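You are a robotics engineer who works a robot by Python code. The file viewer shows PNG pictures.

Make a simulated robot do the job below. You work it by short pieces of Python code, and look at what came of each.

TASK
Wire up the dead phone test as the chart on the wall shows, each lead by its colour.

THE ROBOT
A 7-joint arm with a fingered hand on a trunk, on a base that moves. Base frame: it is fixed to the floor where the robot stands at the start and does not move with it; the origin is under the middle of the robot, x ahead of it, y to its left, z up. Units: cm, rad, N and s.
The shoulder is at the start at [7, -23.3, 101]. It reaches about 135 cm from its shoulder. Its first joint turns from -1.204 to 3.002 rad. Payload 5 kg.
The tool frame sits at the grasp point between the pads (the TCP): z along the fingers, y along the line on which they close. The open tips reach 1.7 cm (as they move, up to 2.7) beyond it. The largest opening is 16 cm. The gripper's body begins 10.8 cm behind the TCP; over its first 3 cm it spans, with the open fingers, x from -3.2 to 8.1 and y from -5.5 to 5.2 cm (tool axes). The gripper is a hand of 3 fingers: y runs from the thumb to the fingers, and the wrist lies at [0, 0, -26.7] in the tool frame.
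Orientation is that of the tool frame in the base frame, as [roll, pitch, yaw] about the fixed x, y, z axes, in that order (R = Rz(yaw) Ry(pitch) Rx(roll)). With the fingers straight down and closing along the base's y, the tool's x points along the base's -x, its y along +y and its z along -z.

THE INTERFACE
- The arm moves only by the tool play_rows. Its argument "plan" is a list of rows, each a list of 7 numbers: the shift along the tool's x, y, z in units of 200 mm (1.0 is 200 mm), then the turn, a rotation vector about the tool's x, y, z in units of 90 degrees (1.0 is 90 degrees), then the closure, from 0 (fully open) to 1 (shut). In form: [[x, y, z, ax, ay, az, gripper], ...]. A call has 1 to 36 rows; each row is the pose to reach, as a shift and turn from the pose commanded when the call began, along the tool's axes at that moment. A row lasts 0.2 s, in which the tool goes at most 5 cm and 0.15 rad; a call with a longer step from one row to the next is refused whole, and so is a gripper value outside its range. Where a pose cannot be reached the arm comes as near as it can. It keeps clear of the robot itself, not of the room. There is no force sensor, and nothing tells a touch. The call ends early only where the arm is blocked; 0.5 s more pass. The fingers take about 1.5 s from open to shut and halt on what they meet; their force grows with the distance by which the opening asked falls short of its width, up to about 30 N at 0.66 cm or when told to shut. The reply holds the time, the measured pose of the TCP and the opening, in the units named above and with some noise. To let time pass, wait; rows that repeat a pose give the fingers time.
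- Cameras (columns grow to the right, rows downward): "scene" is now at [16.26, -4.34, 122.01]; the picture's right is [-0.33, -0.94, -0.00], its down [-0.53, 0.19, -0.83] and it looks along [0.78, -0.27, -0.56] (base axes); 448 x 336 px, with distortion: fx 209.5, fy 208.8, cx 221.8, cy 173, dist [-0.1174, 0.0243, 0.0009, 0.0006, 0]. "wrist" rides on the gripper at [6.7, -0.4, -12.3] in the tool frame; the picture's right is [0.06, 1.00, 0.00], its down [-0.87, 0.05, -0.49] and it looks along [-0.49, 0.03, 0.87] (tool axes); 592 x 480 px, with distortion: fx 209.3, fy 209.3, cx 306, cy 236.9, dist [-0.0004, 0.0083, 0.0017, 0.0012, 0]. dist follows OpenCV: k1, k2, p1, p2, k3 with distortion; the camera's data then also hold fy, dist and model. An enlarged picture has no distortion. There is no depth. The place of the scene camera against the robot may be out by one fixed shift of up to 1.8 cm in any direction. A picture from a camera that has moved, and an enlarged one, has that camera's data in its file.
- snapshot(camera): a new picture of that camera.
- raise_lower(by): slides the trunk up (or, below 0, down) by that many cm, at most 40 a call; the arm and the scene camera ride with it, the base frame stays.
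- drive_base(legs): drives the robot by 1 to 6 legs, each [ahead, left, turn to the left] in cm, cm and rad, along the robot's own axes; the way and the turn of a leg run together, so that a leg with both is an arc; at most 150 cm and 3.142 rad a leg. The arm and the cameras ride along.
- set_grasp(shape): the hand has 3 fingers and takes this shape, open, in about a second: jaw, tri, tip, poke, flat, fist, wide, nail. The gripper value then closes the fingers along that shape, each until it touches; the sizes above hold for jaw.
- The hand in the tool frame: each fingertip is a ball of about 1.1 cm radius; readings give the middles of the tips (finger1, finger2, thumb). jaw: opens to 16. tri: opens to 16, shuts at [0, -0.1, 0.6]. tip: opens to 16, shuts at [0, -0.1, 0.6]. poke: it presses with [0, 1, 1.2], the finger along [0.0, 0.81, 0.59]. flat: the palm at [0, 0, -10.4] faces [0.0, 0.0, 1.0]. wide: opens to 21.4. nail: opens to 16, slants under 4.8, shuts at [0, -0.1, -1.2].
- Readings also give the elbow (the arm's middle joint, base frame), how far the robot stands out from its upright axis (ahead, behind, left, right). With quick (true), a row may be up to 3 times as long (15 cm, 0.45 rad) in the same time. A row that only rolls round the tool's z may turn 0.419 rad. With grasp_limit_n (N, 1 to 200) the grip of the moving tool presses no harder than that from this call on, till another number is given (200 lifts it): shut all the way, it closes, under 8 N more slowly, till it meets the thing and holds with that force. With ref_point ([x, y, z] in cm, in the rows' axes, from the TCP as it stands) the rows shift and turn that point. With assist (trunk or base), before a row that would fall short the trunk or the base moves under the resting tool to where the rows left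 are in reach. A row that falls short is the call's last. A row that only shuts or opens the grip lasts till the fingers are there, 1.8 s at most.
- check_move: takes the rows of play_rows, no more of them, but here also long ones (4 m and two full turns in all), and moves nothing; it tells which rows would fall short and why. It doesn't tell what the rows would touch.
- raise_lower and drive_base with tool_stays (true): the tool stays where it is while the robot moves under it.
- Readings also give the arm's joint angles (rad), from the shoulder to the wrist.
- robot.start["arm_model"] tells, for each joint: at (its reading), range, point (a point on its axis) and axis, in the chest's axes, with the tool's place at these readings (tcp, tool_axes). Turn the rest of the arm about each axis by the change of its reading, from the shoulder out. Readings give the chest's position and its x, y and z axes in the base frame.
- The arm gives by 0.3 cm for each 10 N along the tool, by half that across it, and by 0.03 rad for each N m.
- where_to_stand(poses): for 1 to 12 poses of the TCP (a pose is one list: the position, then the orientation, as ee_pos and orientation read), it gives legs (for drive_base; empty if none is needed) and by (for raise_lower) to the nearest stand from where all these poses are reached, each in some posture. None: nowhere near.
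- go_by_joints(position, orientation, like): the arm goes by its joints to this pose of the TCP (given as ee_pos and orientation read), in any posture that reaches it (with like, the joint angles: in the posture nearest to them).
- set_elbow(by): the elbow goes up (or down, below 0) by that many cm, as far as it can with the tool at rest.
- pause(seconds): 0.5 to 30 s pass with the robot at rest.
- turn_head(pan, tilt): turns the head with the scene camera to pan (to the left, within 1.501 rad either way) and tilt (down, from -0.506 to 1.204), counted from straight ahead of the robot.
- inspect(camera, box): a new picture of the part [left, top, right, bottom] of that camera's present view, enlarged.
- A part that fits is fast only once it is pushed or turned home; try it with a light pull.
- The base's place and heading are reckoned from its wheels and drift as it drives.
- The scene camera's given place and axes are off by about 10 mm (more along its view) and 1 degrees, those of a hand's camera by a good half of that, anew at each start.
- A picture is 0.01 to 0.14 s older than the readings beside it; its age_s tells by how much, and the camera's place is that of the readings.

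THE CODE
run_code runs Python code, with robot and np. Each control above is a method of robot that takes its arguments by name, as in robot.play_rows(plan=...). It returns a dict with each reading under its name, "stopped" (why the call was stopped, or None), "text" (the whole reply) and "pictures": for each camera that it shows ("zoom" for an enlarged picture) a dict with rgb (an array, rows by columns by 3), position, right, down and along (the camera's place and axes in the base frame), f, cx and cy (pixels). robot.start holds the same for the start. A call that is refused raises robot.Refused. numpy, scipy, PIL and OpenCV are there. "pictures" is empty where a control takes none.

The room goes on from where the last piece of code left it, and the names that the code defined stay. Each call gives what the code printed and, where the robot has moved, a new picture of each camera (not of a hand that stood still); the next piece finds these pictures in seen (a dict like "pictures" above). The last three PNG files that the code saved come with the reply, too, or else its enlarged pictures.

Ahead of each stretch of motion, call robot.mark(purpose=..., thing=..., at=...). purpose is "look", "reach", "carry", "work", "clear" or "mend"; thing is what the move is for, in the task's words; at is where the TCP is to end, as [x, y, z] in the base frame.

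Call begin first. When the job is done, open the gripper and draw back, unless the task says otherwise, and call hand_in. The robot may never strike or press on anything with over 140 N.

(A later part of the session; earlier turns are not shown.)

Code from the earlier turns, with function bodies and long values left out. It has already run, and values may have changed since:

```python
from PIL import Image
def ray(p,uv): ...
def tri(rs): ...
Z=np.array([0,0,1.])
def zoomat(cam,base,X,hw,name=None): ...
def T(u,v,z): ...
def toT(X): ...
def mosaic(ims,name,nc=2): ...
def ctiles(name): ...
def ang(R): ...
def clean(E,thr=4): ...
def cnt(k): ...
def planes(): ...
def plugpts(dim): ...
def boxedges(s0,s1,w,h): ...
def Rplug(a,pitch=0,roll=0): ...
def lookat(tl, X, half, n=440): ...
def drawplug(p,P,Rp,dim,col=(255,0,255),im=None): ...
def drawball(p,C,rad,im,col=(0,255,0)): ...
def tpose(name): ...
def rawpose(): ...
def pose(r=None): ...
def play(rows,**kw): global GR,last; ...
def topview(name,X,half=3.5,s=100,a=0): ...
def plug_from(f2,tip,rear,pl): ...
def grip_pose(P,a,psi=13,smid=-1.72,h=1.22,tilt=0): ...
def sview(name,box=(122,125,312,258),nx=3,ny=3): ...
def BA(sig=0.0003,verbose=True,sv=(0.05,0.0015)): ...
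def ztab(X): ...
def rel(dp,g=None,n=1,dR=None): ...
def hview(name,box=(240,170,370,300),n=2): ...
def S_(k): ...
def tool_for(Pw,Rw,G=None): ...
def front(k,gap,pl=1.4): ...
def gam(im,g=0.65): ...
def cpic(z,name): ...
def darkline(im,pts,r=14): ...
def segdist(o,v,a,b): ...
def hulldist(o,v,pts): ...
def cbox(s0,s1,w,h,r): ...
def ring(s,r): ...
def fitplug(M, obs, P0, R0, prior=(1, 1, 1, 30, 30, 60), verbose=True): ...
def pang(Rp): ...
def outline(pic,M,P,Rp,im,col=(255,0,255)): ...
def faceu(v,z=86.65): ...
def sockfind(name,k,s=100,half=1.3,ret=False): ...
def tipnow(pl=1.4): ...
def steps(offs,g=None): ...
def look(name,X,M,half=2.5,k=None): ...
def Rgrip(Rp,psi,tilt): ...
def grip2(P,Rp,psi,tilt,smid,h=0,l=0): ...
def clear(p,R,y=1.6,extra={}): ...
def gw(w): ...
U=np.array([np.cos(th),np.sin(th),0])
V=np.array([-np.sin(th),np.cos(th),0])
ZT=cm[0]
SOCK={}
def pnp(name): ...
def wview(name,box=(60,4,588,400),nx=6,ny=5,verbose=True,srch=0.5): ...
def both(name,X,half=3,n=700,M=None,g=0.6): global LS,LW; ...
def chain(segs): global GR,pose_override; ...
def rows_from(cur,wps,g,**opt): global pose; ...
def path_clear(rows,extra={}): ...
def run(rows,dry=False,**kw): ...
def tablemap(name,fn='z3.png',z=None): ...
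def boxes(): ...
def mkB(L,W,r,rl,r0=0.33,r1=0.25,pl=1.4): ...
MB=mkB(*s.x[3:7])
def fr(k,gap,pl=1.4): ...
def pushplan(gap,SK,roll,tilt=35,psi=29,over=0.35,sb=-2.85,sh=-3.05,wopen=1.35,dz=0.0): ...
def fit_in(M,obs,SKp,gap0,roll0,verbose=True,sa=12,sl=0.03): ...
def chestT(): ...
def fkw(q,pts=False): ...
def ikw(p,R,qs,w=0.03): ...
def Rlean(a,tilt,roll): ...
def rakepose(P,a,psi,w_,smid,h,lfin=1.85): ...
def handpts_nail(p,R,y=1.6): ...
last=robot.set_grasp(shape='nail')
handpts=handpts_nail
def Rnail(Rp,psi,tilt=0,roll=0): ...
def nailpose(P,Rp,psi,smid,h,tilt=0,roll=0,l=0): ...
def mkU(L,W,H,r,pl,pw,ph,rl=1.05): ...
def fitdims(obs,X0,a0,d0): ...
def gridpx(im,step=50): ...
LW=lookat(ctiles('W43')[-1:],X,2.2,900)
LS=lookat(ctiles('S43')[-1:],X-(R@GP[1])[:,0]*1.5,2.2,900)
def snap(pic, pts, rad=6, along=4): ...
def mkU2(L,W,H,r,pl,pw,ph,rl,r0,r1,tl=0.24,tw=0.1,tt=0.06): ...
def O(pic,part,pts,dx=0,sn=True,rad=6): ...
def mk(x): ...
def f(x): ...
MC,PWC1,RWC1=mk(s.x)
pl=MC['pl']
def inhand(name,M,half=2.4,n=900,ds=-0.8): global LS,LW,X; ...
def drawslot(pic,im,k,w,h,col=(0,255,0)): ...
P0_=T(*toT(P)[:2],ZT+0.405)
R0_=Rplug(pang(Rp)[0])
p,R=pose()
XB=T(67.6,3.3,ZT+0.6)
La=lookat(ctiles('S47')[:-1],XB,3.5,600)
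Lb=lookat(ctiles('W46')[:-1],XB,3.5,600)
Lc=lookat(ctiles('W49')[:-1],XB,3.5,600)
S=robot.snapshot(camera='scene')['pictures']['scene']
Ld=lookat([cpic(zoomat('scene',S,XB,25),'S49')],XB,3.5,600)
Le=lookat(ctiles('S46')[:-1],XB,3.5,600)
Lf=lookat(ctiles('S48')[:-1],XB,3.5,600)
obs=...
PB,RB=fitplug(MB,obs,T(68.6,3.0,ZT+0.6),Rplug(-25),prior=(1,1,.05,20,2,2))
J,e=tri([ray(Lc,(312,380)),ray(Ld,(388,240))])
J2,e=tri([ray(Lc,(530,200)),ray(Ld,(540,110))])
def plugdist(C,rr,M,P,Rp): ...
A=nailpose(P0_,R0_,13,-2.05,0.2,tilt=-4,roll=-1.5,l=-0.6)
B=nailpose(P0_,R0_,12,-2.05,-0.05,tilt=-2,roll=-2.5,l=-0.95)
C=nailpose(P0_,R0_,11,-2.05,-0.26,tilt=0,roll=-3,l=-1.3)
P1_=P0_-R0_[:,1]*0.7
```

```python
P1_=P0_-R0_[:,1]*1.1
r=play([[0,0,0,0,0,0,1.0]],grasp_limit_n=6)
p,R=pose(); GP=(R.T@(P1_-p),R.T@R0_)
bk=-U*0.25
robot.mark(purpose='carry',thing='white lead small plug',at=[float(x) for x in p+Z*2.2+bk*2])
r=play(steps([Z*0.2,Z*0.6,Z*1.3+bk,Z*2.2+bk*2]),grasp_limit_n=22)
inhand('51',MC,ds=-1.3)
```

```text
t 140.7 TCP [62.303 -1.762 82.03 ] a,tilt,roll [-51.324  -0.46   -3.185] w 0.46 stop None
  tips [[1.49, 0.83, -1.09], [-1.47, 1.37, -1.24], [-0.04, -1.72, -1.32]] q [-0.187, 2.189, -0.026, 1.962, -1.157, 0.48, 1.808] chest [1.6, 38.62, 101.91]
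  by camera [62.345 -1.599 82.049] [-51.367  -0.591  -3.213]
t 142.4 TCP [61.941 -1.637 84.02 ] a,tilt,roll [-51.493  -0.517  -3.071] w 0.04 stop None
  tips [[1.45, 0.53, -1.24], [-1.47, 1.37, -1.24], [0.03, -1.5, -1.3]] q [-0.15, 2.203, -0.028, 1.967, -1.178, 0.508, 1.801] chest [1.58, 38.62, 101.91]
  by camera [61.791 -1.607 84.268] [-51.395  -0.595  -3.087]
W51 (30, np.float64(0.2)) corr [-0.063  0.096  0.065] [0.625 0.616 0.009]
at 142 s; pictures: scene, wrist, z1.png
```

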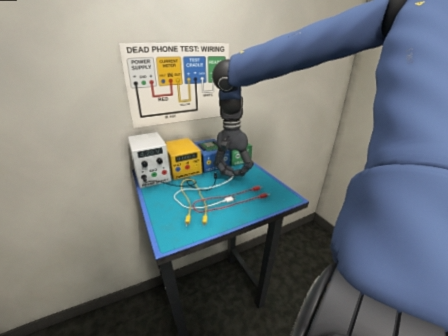

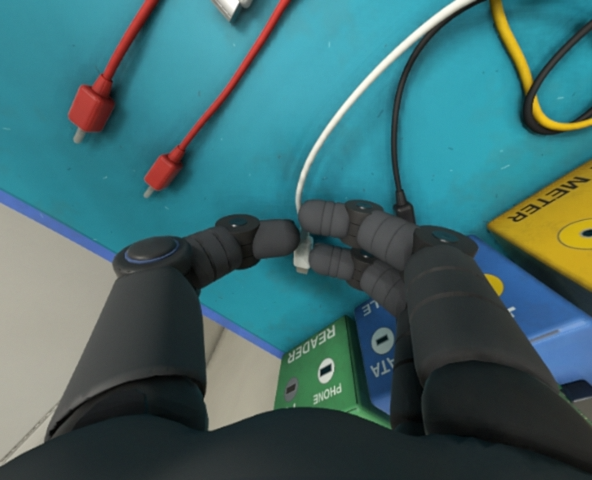

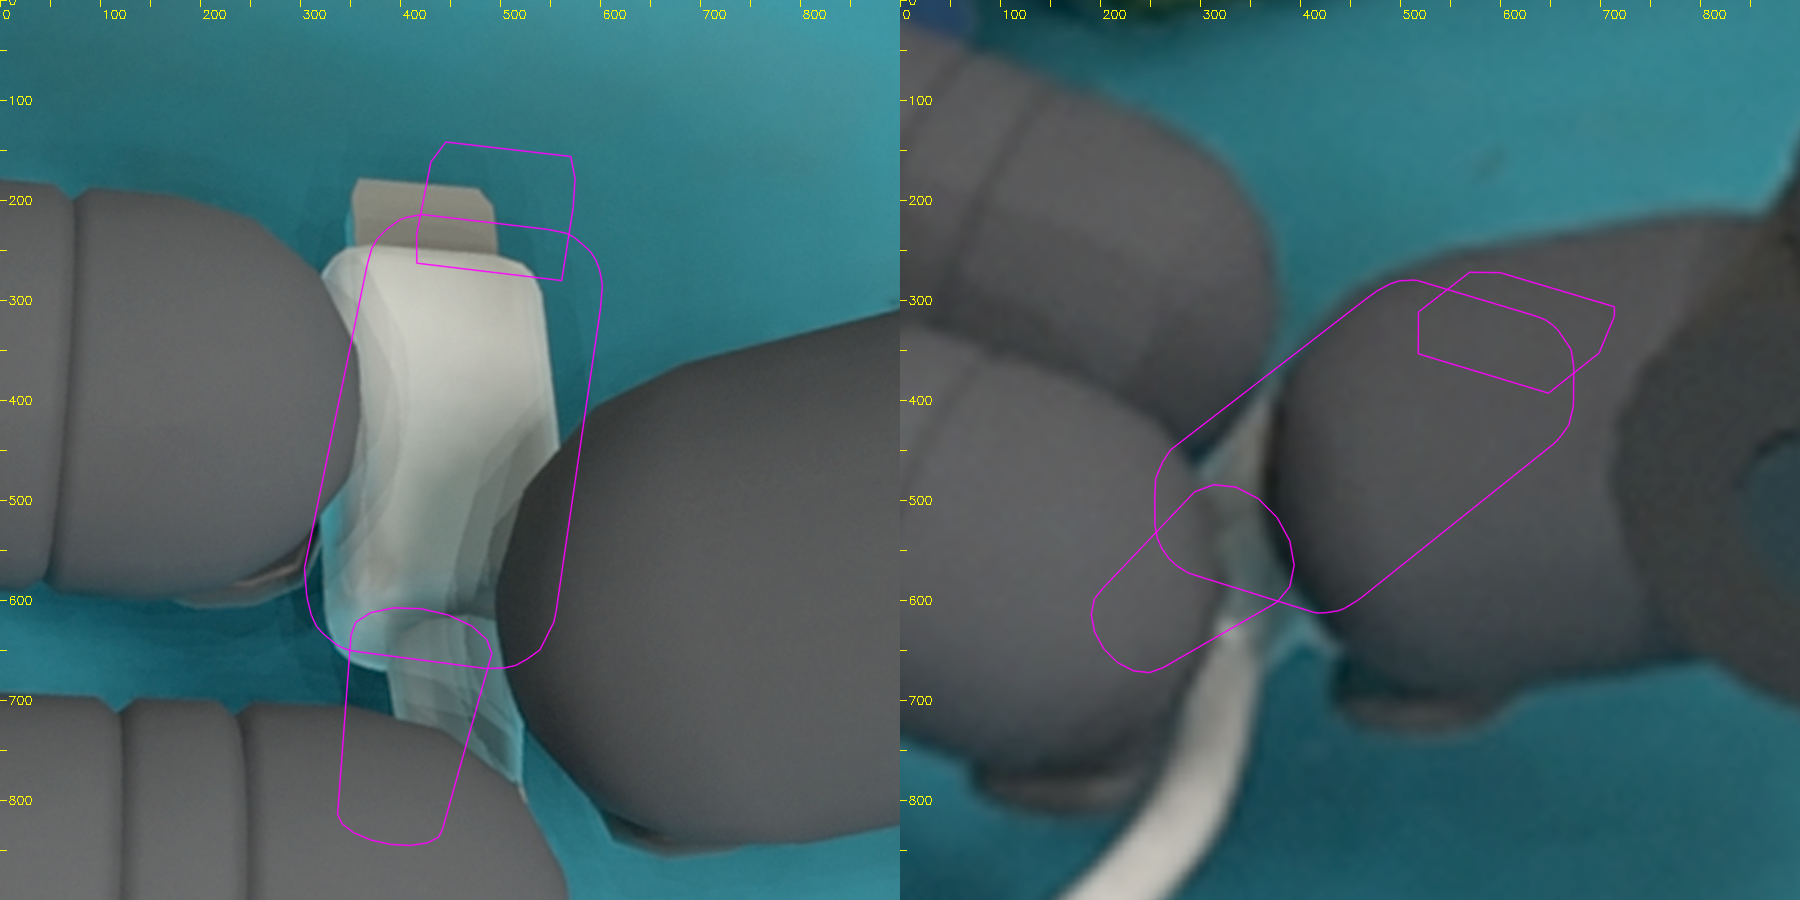

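```python
obs=[O(LW,'body',[(370,246),(430,251),(490,256),(530,268),(545,320),(551,380),(557,430),(335,255),(321,540),(323,590),(330,635),(350,661),(375,668)]),
 O(LW,'pin',[(385,181),(425,184),(465,187),(495,225),(347,228),(486,196)]),
 O(LW,'rel',[(388,685),(392,705),(522,740),(521,765)]),
 O(LS,'body',[(1215,448),(1240,422)],900,rad=8)]
p,R=pose()
P,Rp=fitplug(MC,obs,p+R@GP[0],R@GP[1],prior=(.5,.5,.5,20,15,25))
P_,Rp_=fitplug(MC,obs[:-1],p+R@GP[0],R@GP[1],prior=(.5,.5,.5,20,15,25))
for t in last['fingertips']: print((Rp.T@(p+R@np.array(t)-P)).round(2))
mosaic([outline(LW,MC,P,Rp,gam(LW['rgb'],0.8)),outline(LS,MC,P,Rp,gam(LS['rgb'],0.7))],'z1.png')
G_=(R.T@(P-p),R.T@Rp); tp=tool_for(SOCK['DATA'],Rplug(0),G_); print(ang(tp[1]),clear(*tp,1.4))
```

```text
res [-0.01 -0.01 -0.    0.   -0.01 -0.01 -0.01  0.01  0.01 -0.   -0.01  0.   -0.    0.    0.    0.   -0.   -0.04 -0.    0.    0.    0.01  0.01 -0.    0.  ]
front [63.697 -4.092 84.398] tip [64.121 -4.608 84.356] a,pitch,roll [-50.573  -3.607  11.798] sig [0.012 0.02  0.027] [0.315 0.557 2.662]
res [-0.01 -0.   -0.    0.   -0.01 -0.01 -0.01  0.01  0.02 -0.   -0.01  0.   -0.   -0.    0.    0.   -0.   -0.04 -0.    0.    0.    0.01  0.01]
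front [63.701 -4.098 84.389] tip [64.125 -4.614 84.348] a,pitch,roll [-50.579  -3.528  11.805] sig [0.02  0.072 0.097] [0.319 1.006 2.68 ]
[-4.51  0.82  0.65]
[-1.58  1.62  0.59]
[-3.13 -1.13  1.3 ]
[ -1.029   3.299 -14.797] {'meter': 1.94, 'cradle': 0.28, 'board': 2.48, 'reader': 1.9, 'mat': 3.49}
at 142 s; pictures: z1.png
```

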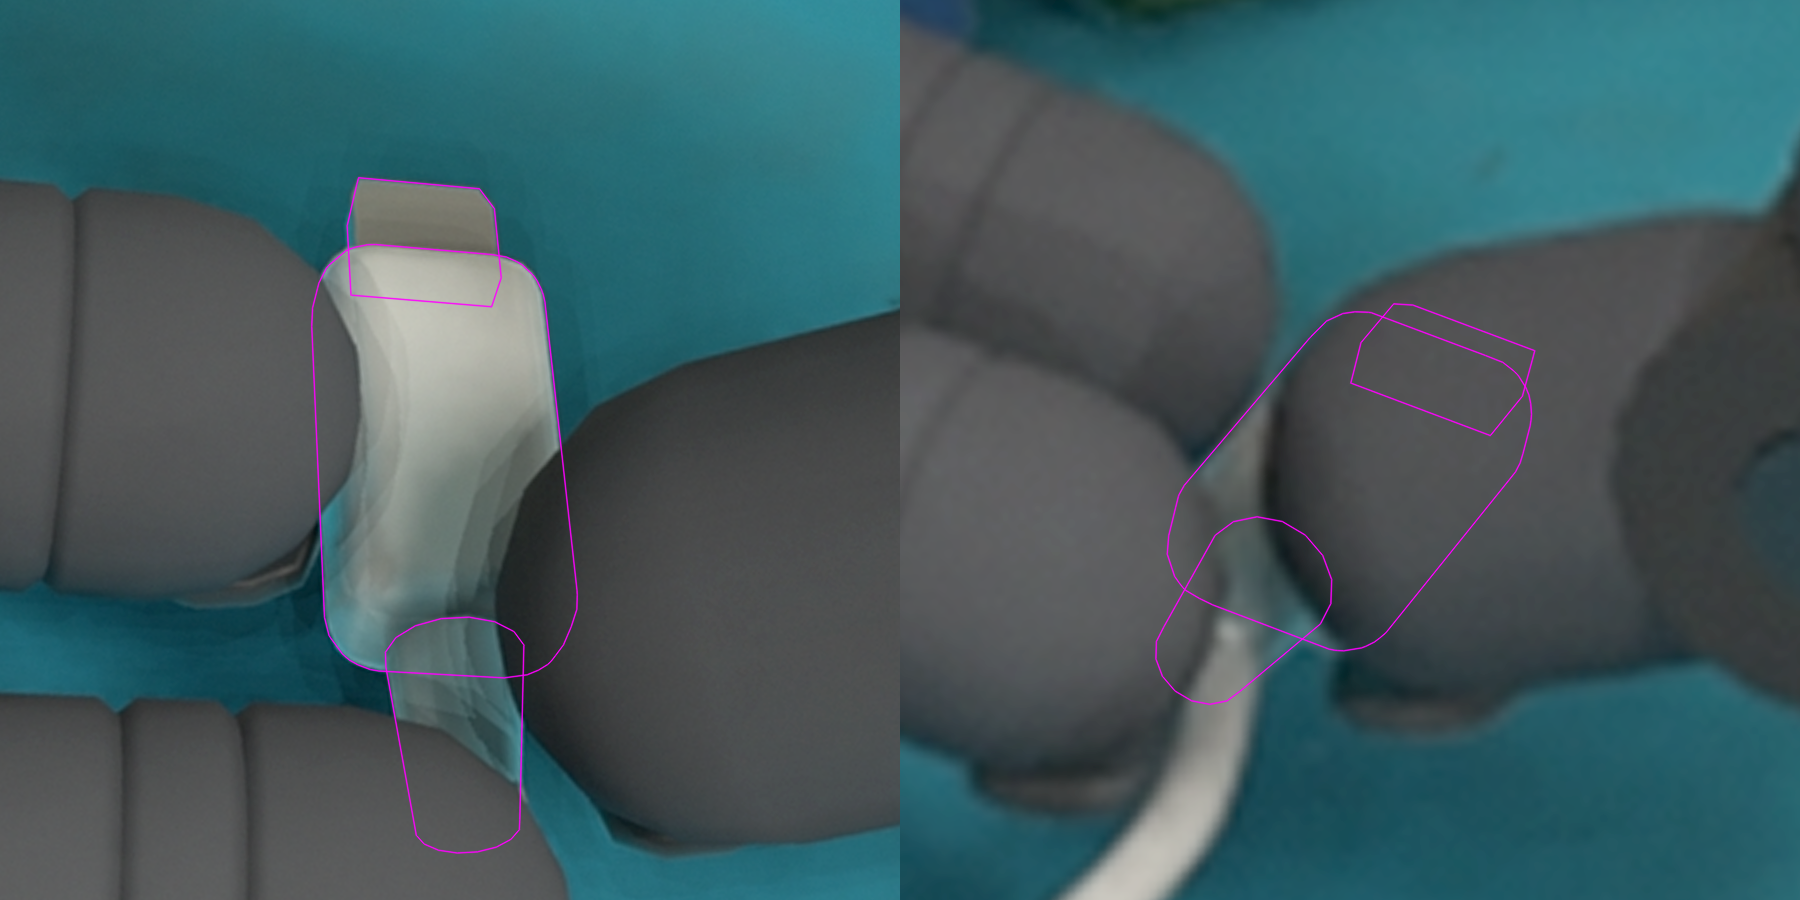

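```python
GP=G_
w1=tool_for(T(65.3,-4.0,86.3),Rplug(-25,-2,6)); w2=tool_for(fr('DATA',2.2,pl),Rplug(-5,0,1)); w3=tool_for(fr('DATA',0.6,pl),Rplug(0))
robot.mark(purpose='carry',thing='white lead small plug',at=[float(x) for x in w3[0]])
r=run(chain([([w1,w2,w3],None,dict(vmax=1.8,wmax=0.1))]))
inhand('52',MC)
```

```text
12 rows; every row is in reach {'cradle': 1.55, 'mat': 2.37, 'meter': 2.77}
t 145.1 TCP [67.262 -3.509 86.33 ] a,tilt,roll [ -1.124   3.261 -15.195] w 0.04 stop None
  tips [[1.45, 0.53, -1.24], [-1.47, 1.37, -1.24], [0.03, -1.5, -1.3]] q [-0.284, 2.37, -0.003, 1.925, -1.147, 0.387, 0.962] chest [1.68, 38.66, 101.92]
  by camera [67.17  -3.606 86.393] [ -1.11    3.155 -15.138]
W52 (22, np.float64(0.27)) corr [0.018 0.029 0.085] [0.602 0.745 0.589]
at 145 s; pictures: scene, wrist, z1.png
```

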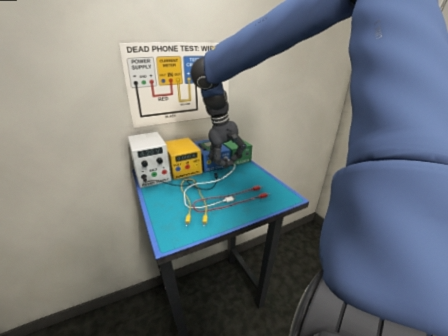

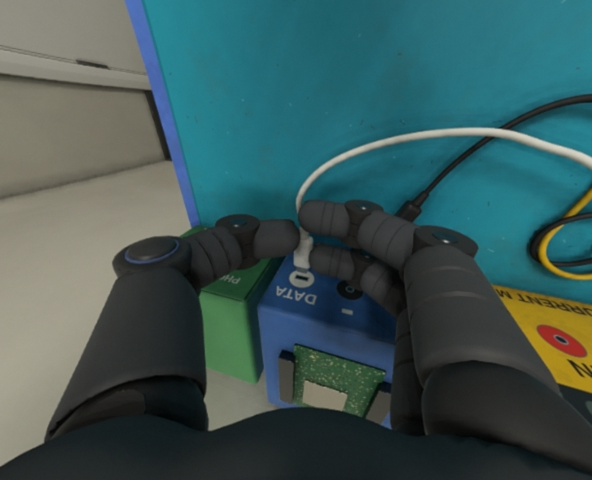

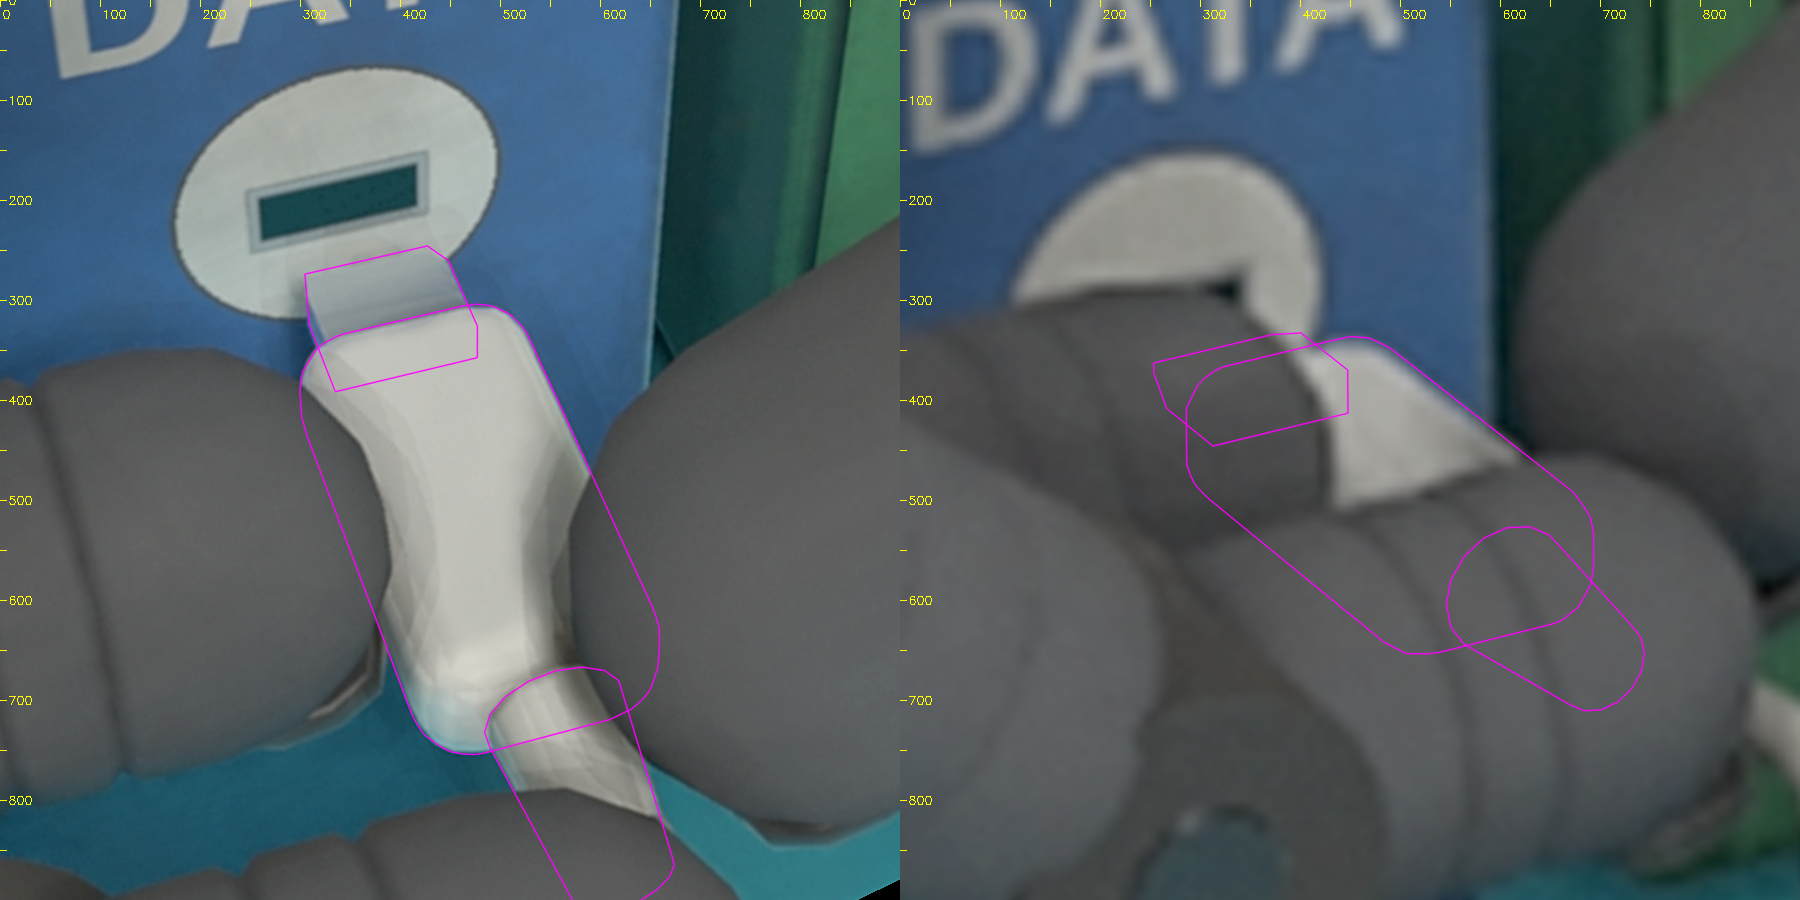

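```python
obs=[O(LW,'body',[(360,330),(410,318),(455,308),(510,313),(540,365),(565,420),(583,458),(308,362),(392,660),(408,700),(430,739),(470,753)]),
 O(LW,'pin',[(335,268),(370,260),(405,252),(458,285),(311,328)]),
 O(LW,'rel',[(498,765),(509,785),(651,785),(657,805)]),
 O(LS,'body',[(1410,370),(1445,396),(1490,435),(1360,342)],900,rad=8)]
p,R=pose()
P,Rp=fitplug(MC,obs,p+R@GP[0],R@GP[1],prior=(.2,.2,.2,5,3,5))
GP=(R.T@(P-p),R.T@Rp)
w=tool_for(fr('DATA',0.2,pl),Rplug(0))
robot.mark(purpose='carry',thing='white lead small plug',at=[float(x) for x in w[0]])
r=run(chain([([w],None,dict(vmax=0.35))]))
inhand('53',MC); print('tip',toT(tipnow(pl)),pang(pose()[1]@GP[1]))
Lz=lookat(ctiles('W53')[-1:],SOCK['DATA']-U*0.1,0.9,800); Image.fromarray(gridpx(drawslot(Lz,gam(Lz['rgb'],0.5),'DATA',.96,.36))).save('z2.png')
```

```text
res [-0.01 -0.01 -0.01  0.   -0.    0.   -0.    0.    0.02 -0.   -0.   -0.01 -0.02  0.03  0.02  0.01 -0.    0.    0.    0.    0.   -0.   -0.01  0.02 -0.  ]
front [70.261 -3.583 86.62 ] tip [70.93  -3.581 86.616] a,pitch,roll [ 0.16  -0.357 -0.777] sig [0.021 0.019 0.028] [0.326 0.797 2.686]
2 rows; every row is in reach {'meter': 2.5, 'cradle': 1.15, 'reader': 2.82, 'mat': 3.56}
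t 145.8 TCP [67.665 -3.629 86.19 ] a,tilt,roll [ -1.135   3.533 -14.104] w 0.04 stop None
  tips [[1.45, 0.53, -1.24], [-1.47, 1.37, -1.24], [0.03, -1.5, -1.3]] q [-0.279, 2.36, -0.005, 1.916, -1.141, 0.389, 0.956] chest [1.67, 38.64, 101.92]
  by camera [67.717 -3.67  86.313] [ -1.296   3.537 -14.084]
W53 (21, np.float64(0.29)) corr [ 0.064 -0.074 -0.06 ] [ 2.033 -0.086 -1.761]
tip [71.292 -3.611 86.604] [ 0.139 -0.058  0.153]
at 146 s; pictures: scene, wrist, z1.png, z2.png
```

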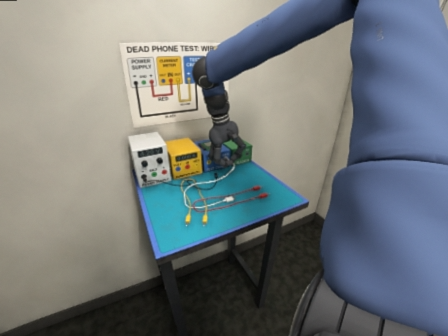

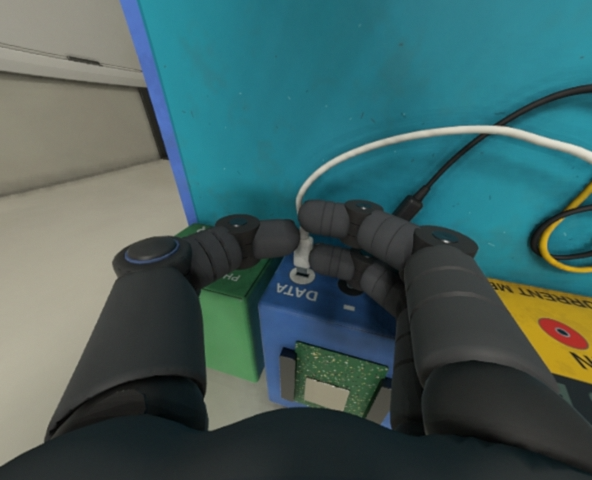

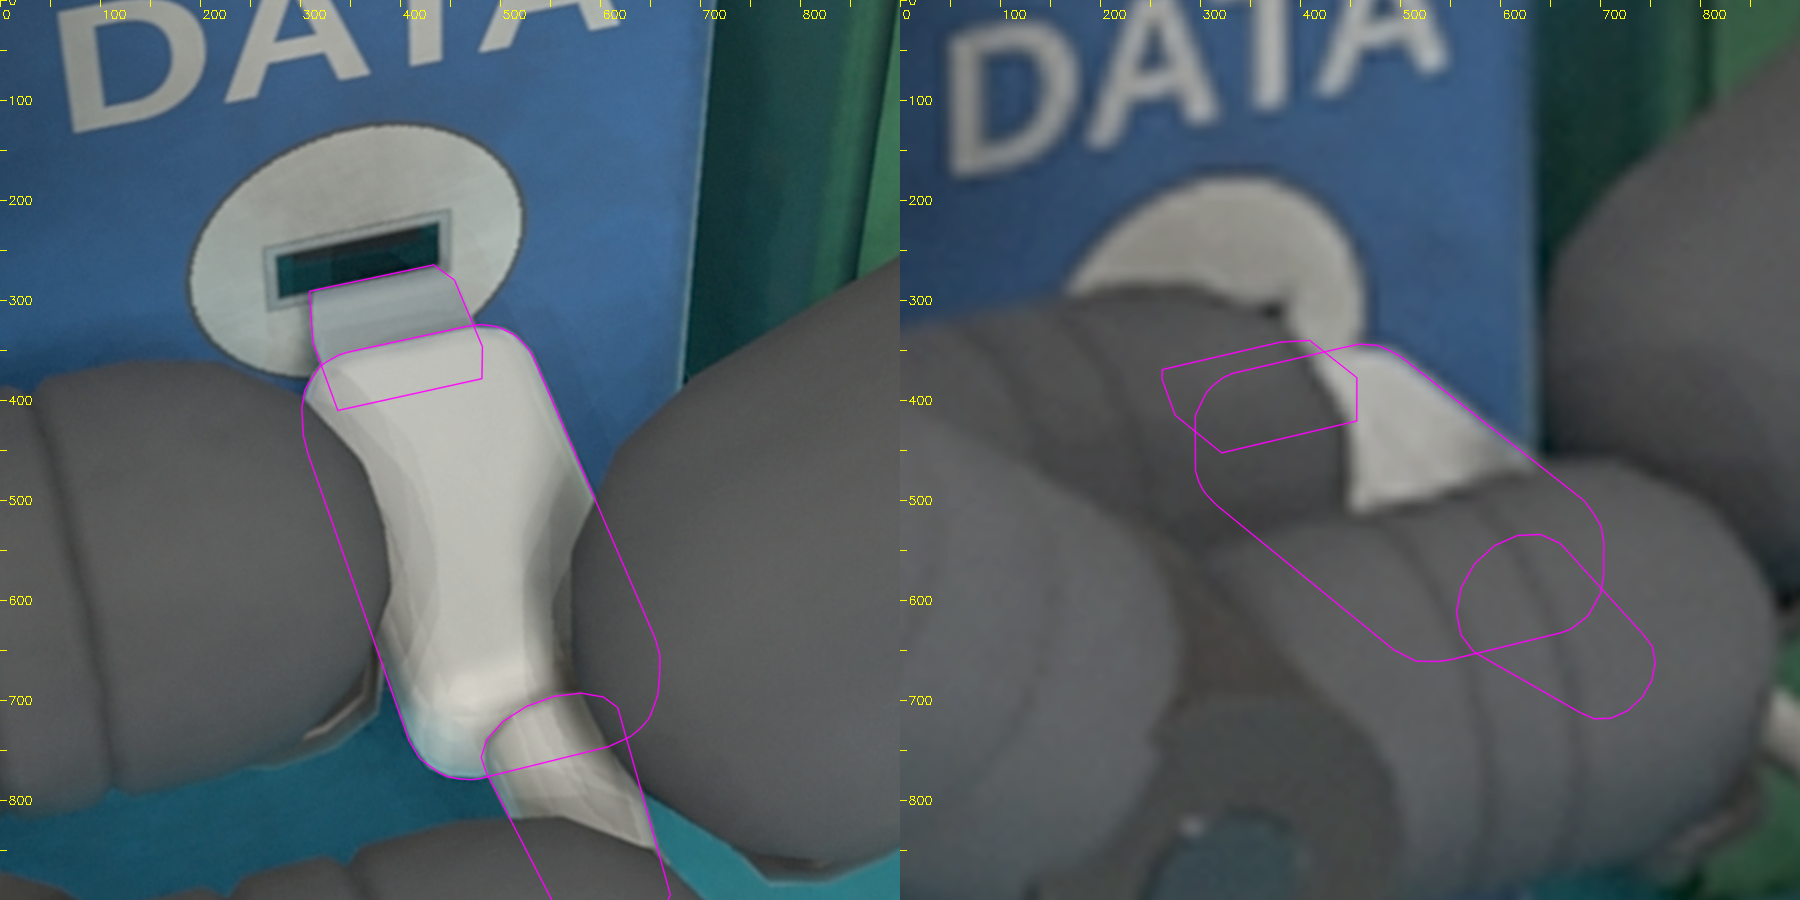

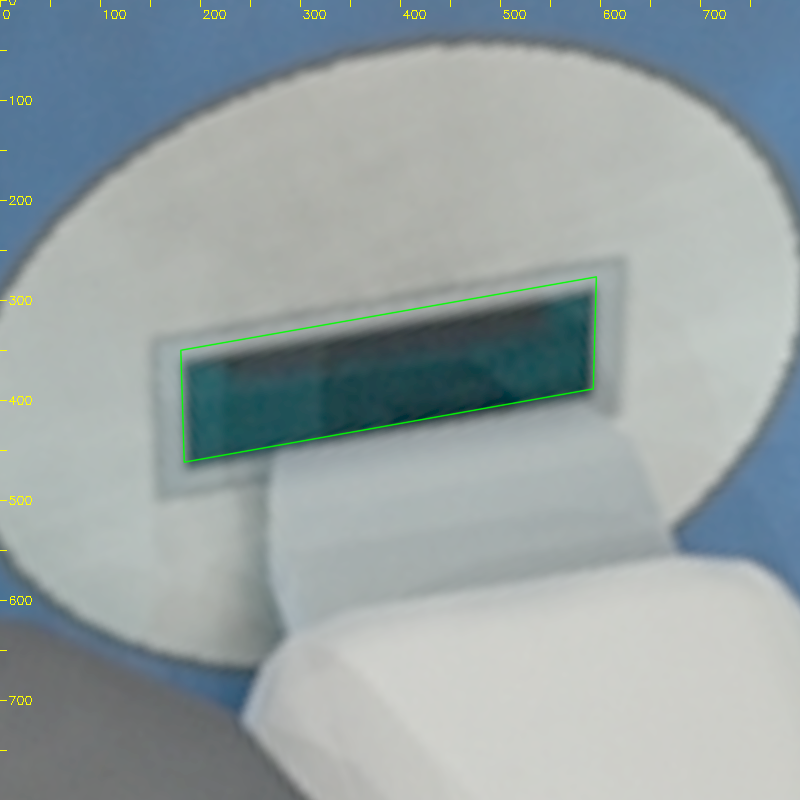

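```python
c=V*0.04+Z*0.05
robot.mark(purpose='work',thing='white lead small plug',at=[float(x) for x in tool_for(SOCK['DATA'],Rplug(0))[0]])
r=play(steps([c+U*0.08,c+U*0.28,c+U*0.52]))
inhand('54',MC); print('tip',toT(tipnow(pl)),pang(pose()[1]@GP[1]))
Lz=lookat(ctiles('W54')[-1:],SOCK['DATA']-U*0.1,0.9,800); Image.fromarray(gridpx(gam(Lz['rgb'],0.5))).save('z2.png')
```

```text
t 146.9 TCP [67.975 -3.623 86.17 ] a,tilt,roll [ -1.256   3.536 -14.219] w 0.0 stop None
  tips [[1.45, 0.53, -1.24], [-1.43, 1.37, -1.21], [0.05, -1.49, -1.19]] q [-0.288, 2.363, 0.0, 1.906, -1.14, 0.393, 0.953] chest [1.63, 38.67, 101.93]
  by camera [67.965 -3.525 86.262] [ -1.284   3.587 -14.169]
W54 (21, np.float64(0.26)) corr [-0.095  0.029 -0.025] [ 1.989  0.735 -0.517]
tip [71.653 -3.598 86.618] [ 0.129 -0.006  0.145]
at 147 s; pictures: scene, wrist, z1.png, z2.png
```

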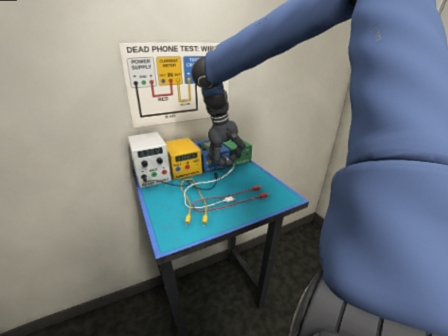

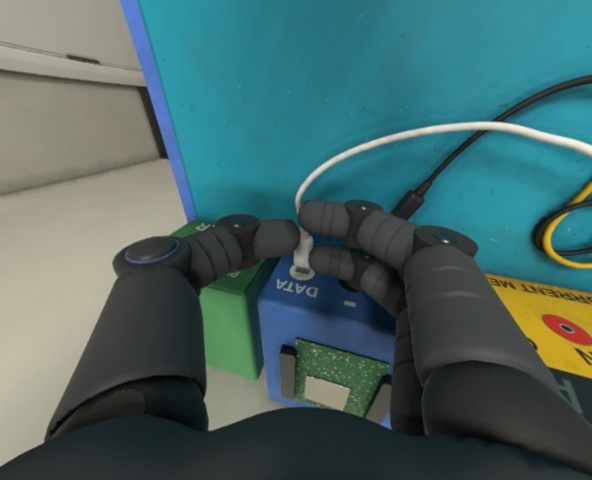

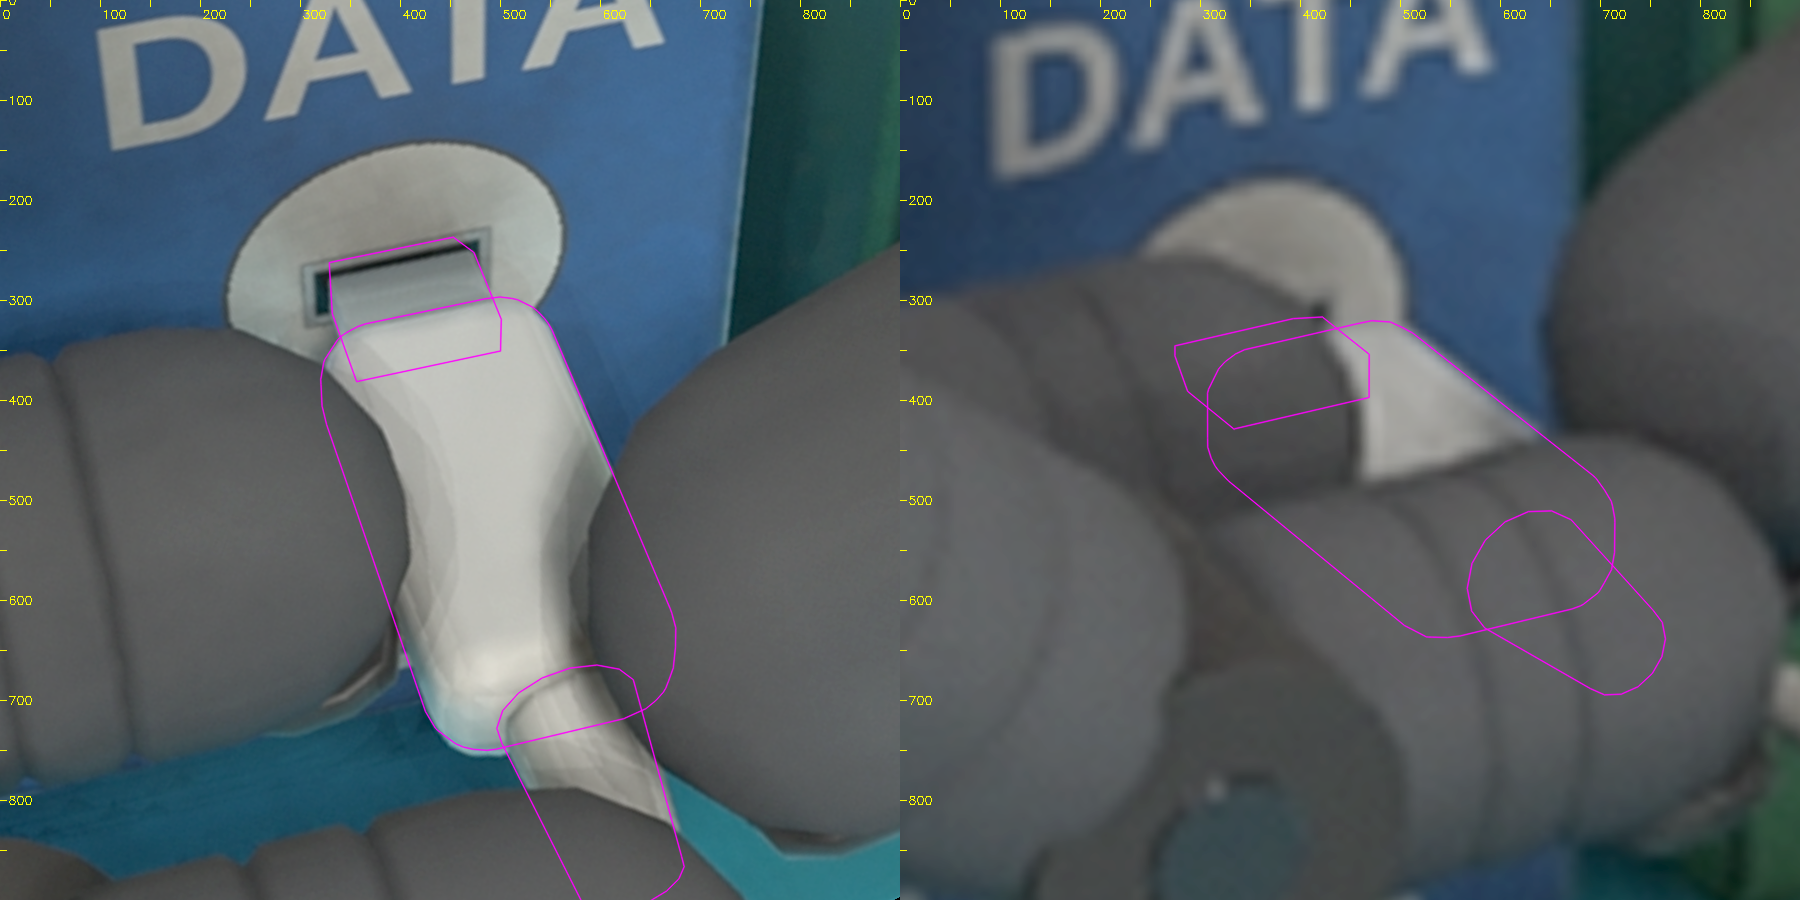

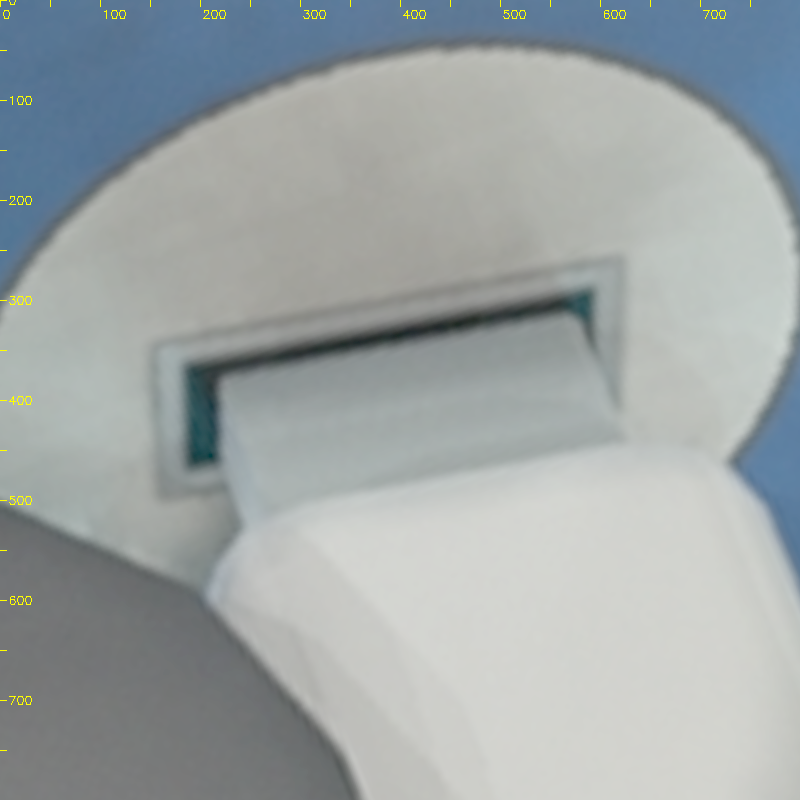

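```python
r=play(steps([U*0.2,U*0.4,U*0.6]),grasp_limit_n=28)
inhand('55',MC); print('tip',toT(tipnow(pl)),pang(pose()[1]@GP[1]))
Lz=lookat(ctiles('W55')[-1:],SOCK['DATA']-U*0.1,0.9,800); Image.fromarray(gridpx(gam(Lz['rgb'],0.5))).save('z2.png')
```

```text
t 147.9 TCP [68.428 -3.572 86.24 ] a,tilt,roll [ -1.113   3.658 -14.217] w 0.0 stop None
  tips [[1.48, 0.27, -1.24], [-1.51, 1.34, -1.14], [0.0, -1.4, -1.25]] q [-0.298, 2.365, 0.003, 1.894, -1.138, 0.396, 0.948] chest [1.62, 38.69, 101.89]
  by camera [68.45  -3.468 86.363] [ -1.17    3.456 -14.086]
W55 (22, np.float64(0.26)) corr [-0.127  0.023  0.072] [ 1.381 -1.227  0.109]
tip [72.194 -3.616 86.65 ] [ 0.14  -0.068  0.152]
at 148 s; pictures: scene, wrist, z1.png, z2.png
```

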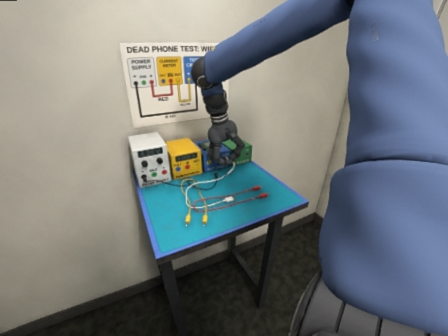

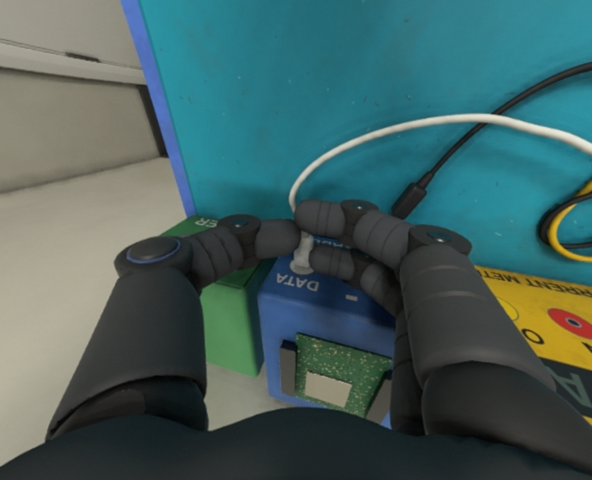

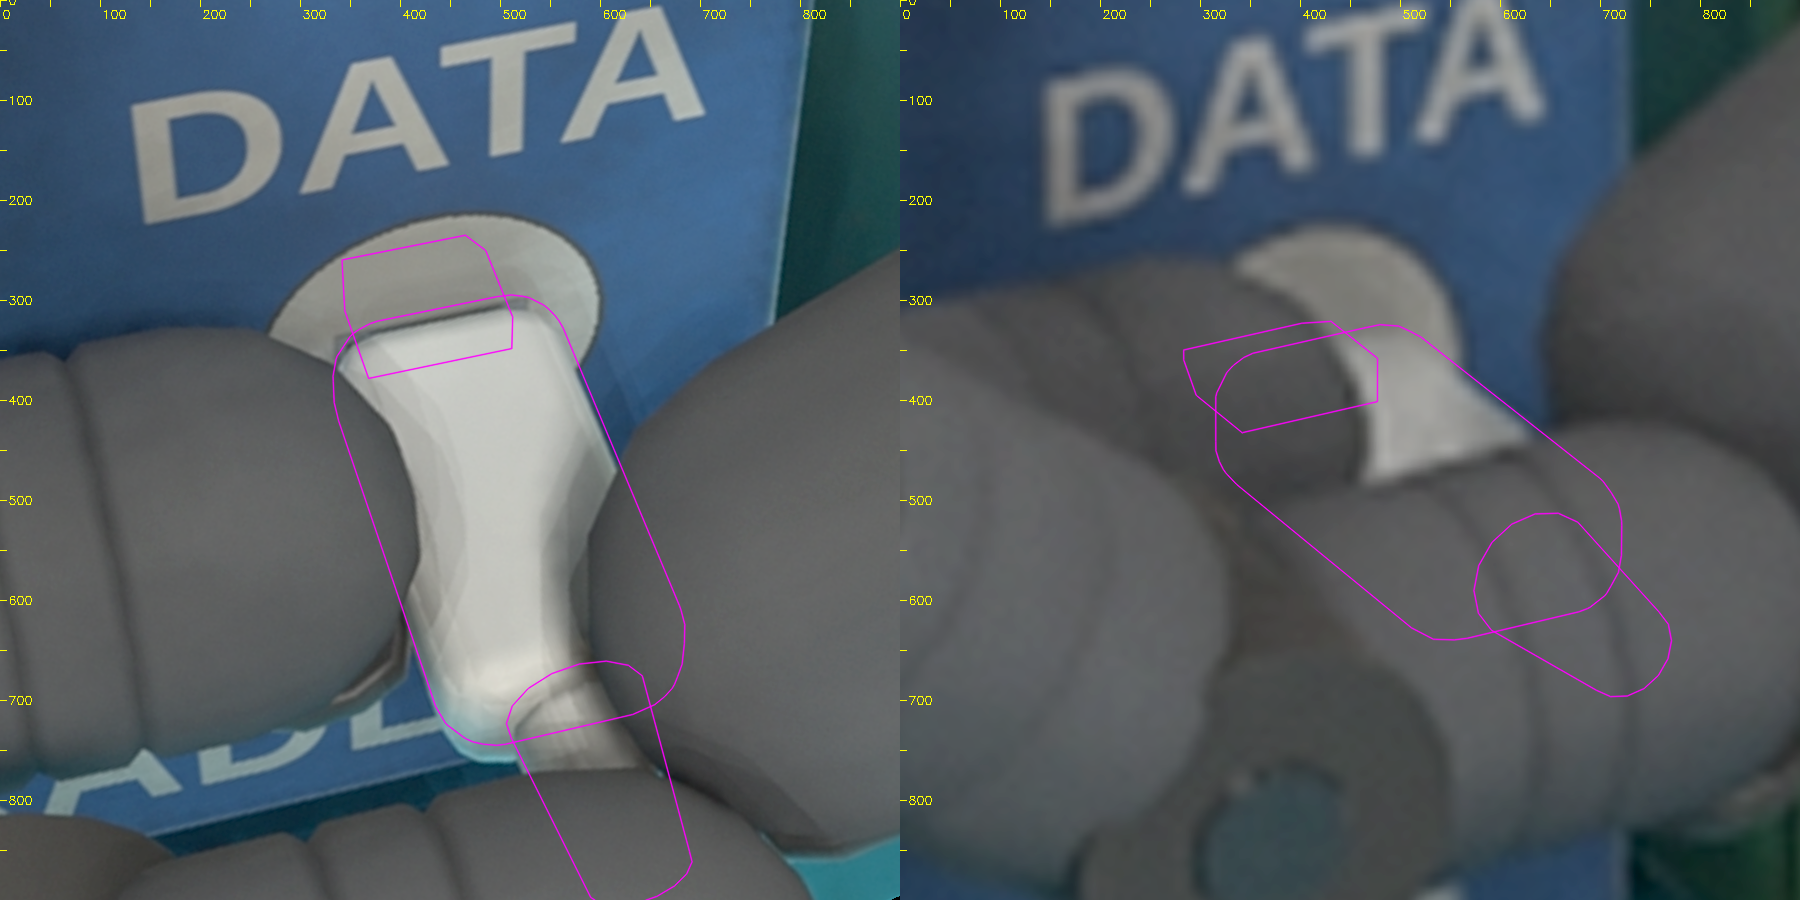

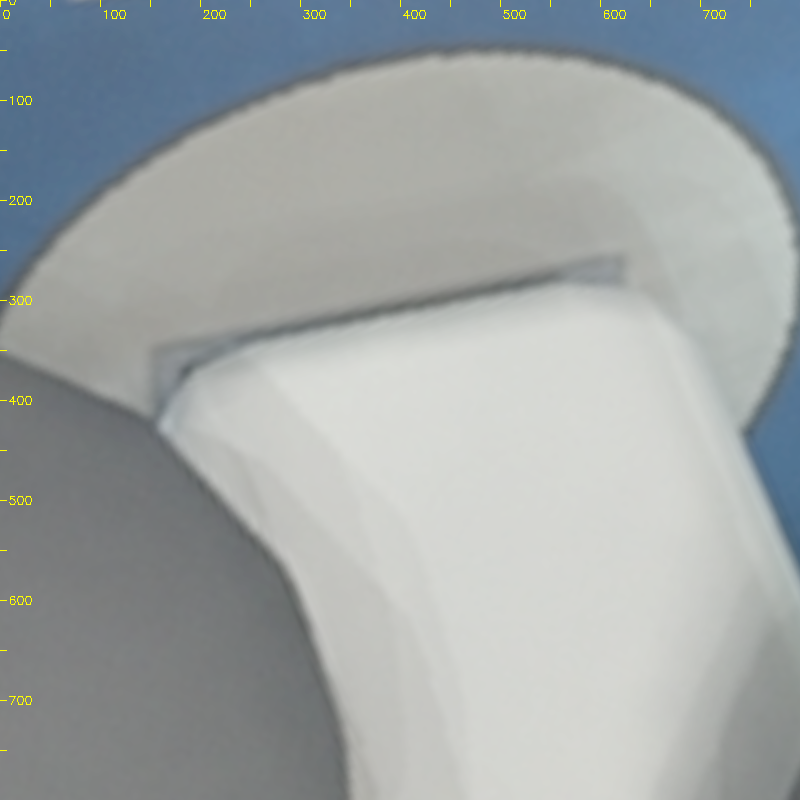

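```python
obs=[O(LW,'body',[(400,330),(450,319),(490,310),(545,318),(585,392),(605,438),(345,355),(420,645),(437,698),(462,748),(495,763)])]
P,Rp=fit_in(MC,obs,SOCK['DATA'],0.07,0,sa=3)
r=play(steps([U*0.15,U*0.3]))
inhand('56',MC); print('tip',toT(tipnow(pl)),pang(pose()[1]@GP[1]))
Lz=lookat(ctiles('W56')[-1:],SOCK['DATA']-U*0.1,0.9,800); Image.fromarray(gridpx(outline(Lz,MC,SOCK['DATA'],Rplug(0),gam(Lz['rgb'],0.5)))).save('z2.png')
```

```text
gap,a,pitch,roll [0.029 1.468 1.131 2.217] [-0.001  0.   ] res [ 0.    0.    0.   -0.01  0.   -0.    0.   -0.06  0.01  0.02 -0.  ]
t 149.0 TCP [68.473 -3.576 86.26 ] a,tilt,roll [ -1.138   3.481 -14.391] w 0.0 stop None
  tips [[1.48, 0.27, -1.24], [-1.55, 1.43, -1.13], [0.0, -1.4, -1.25]] q [-0.302, 2.367, 0.003, 1.888, -1.138, 0.4, 0.946] chest [1.6, 38.77, 101.84]
  by camera [68.464 -3.605 86.335] [ -1.24    3.371 -14.141]
W56 (21, np.float64(0.26)) corr [-0.018  0.082  0.021] [ 0.785 -0.312  0.102]
tip [72.233 -3.618 86.665] [ 0.079 -0.125  0.149]
at 149 s; pictures: scene, wrist, z1.png, z2.png
```

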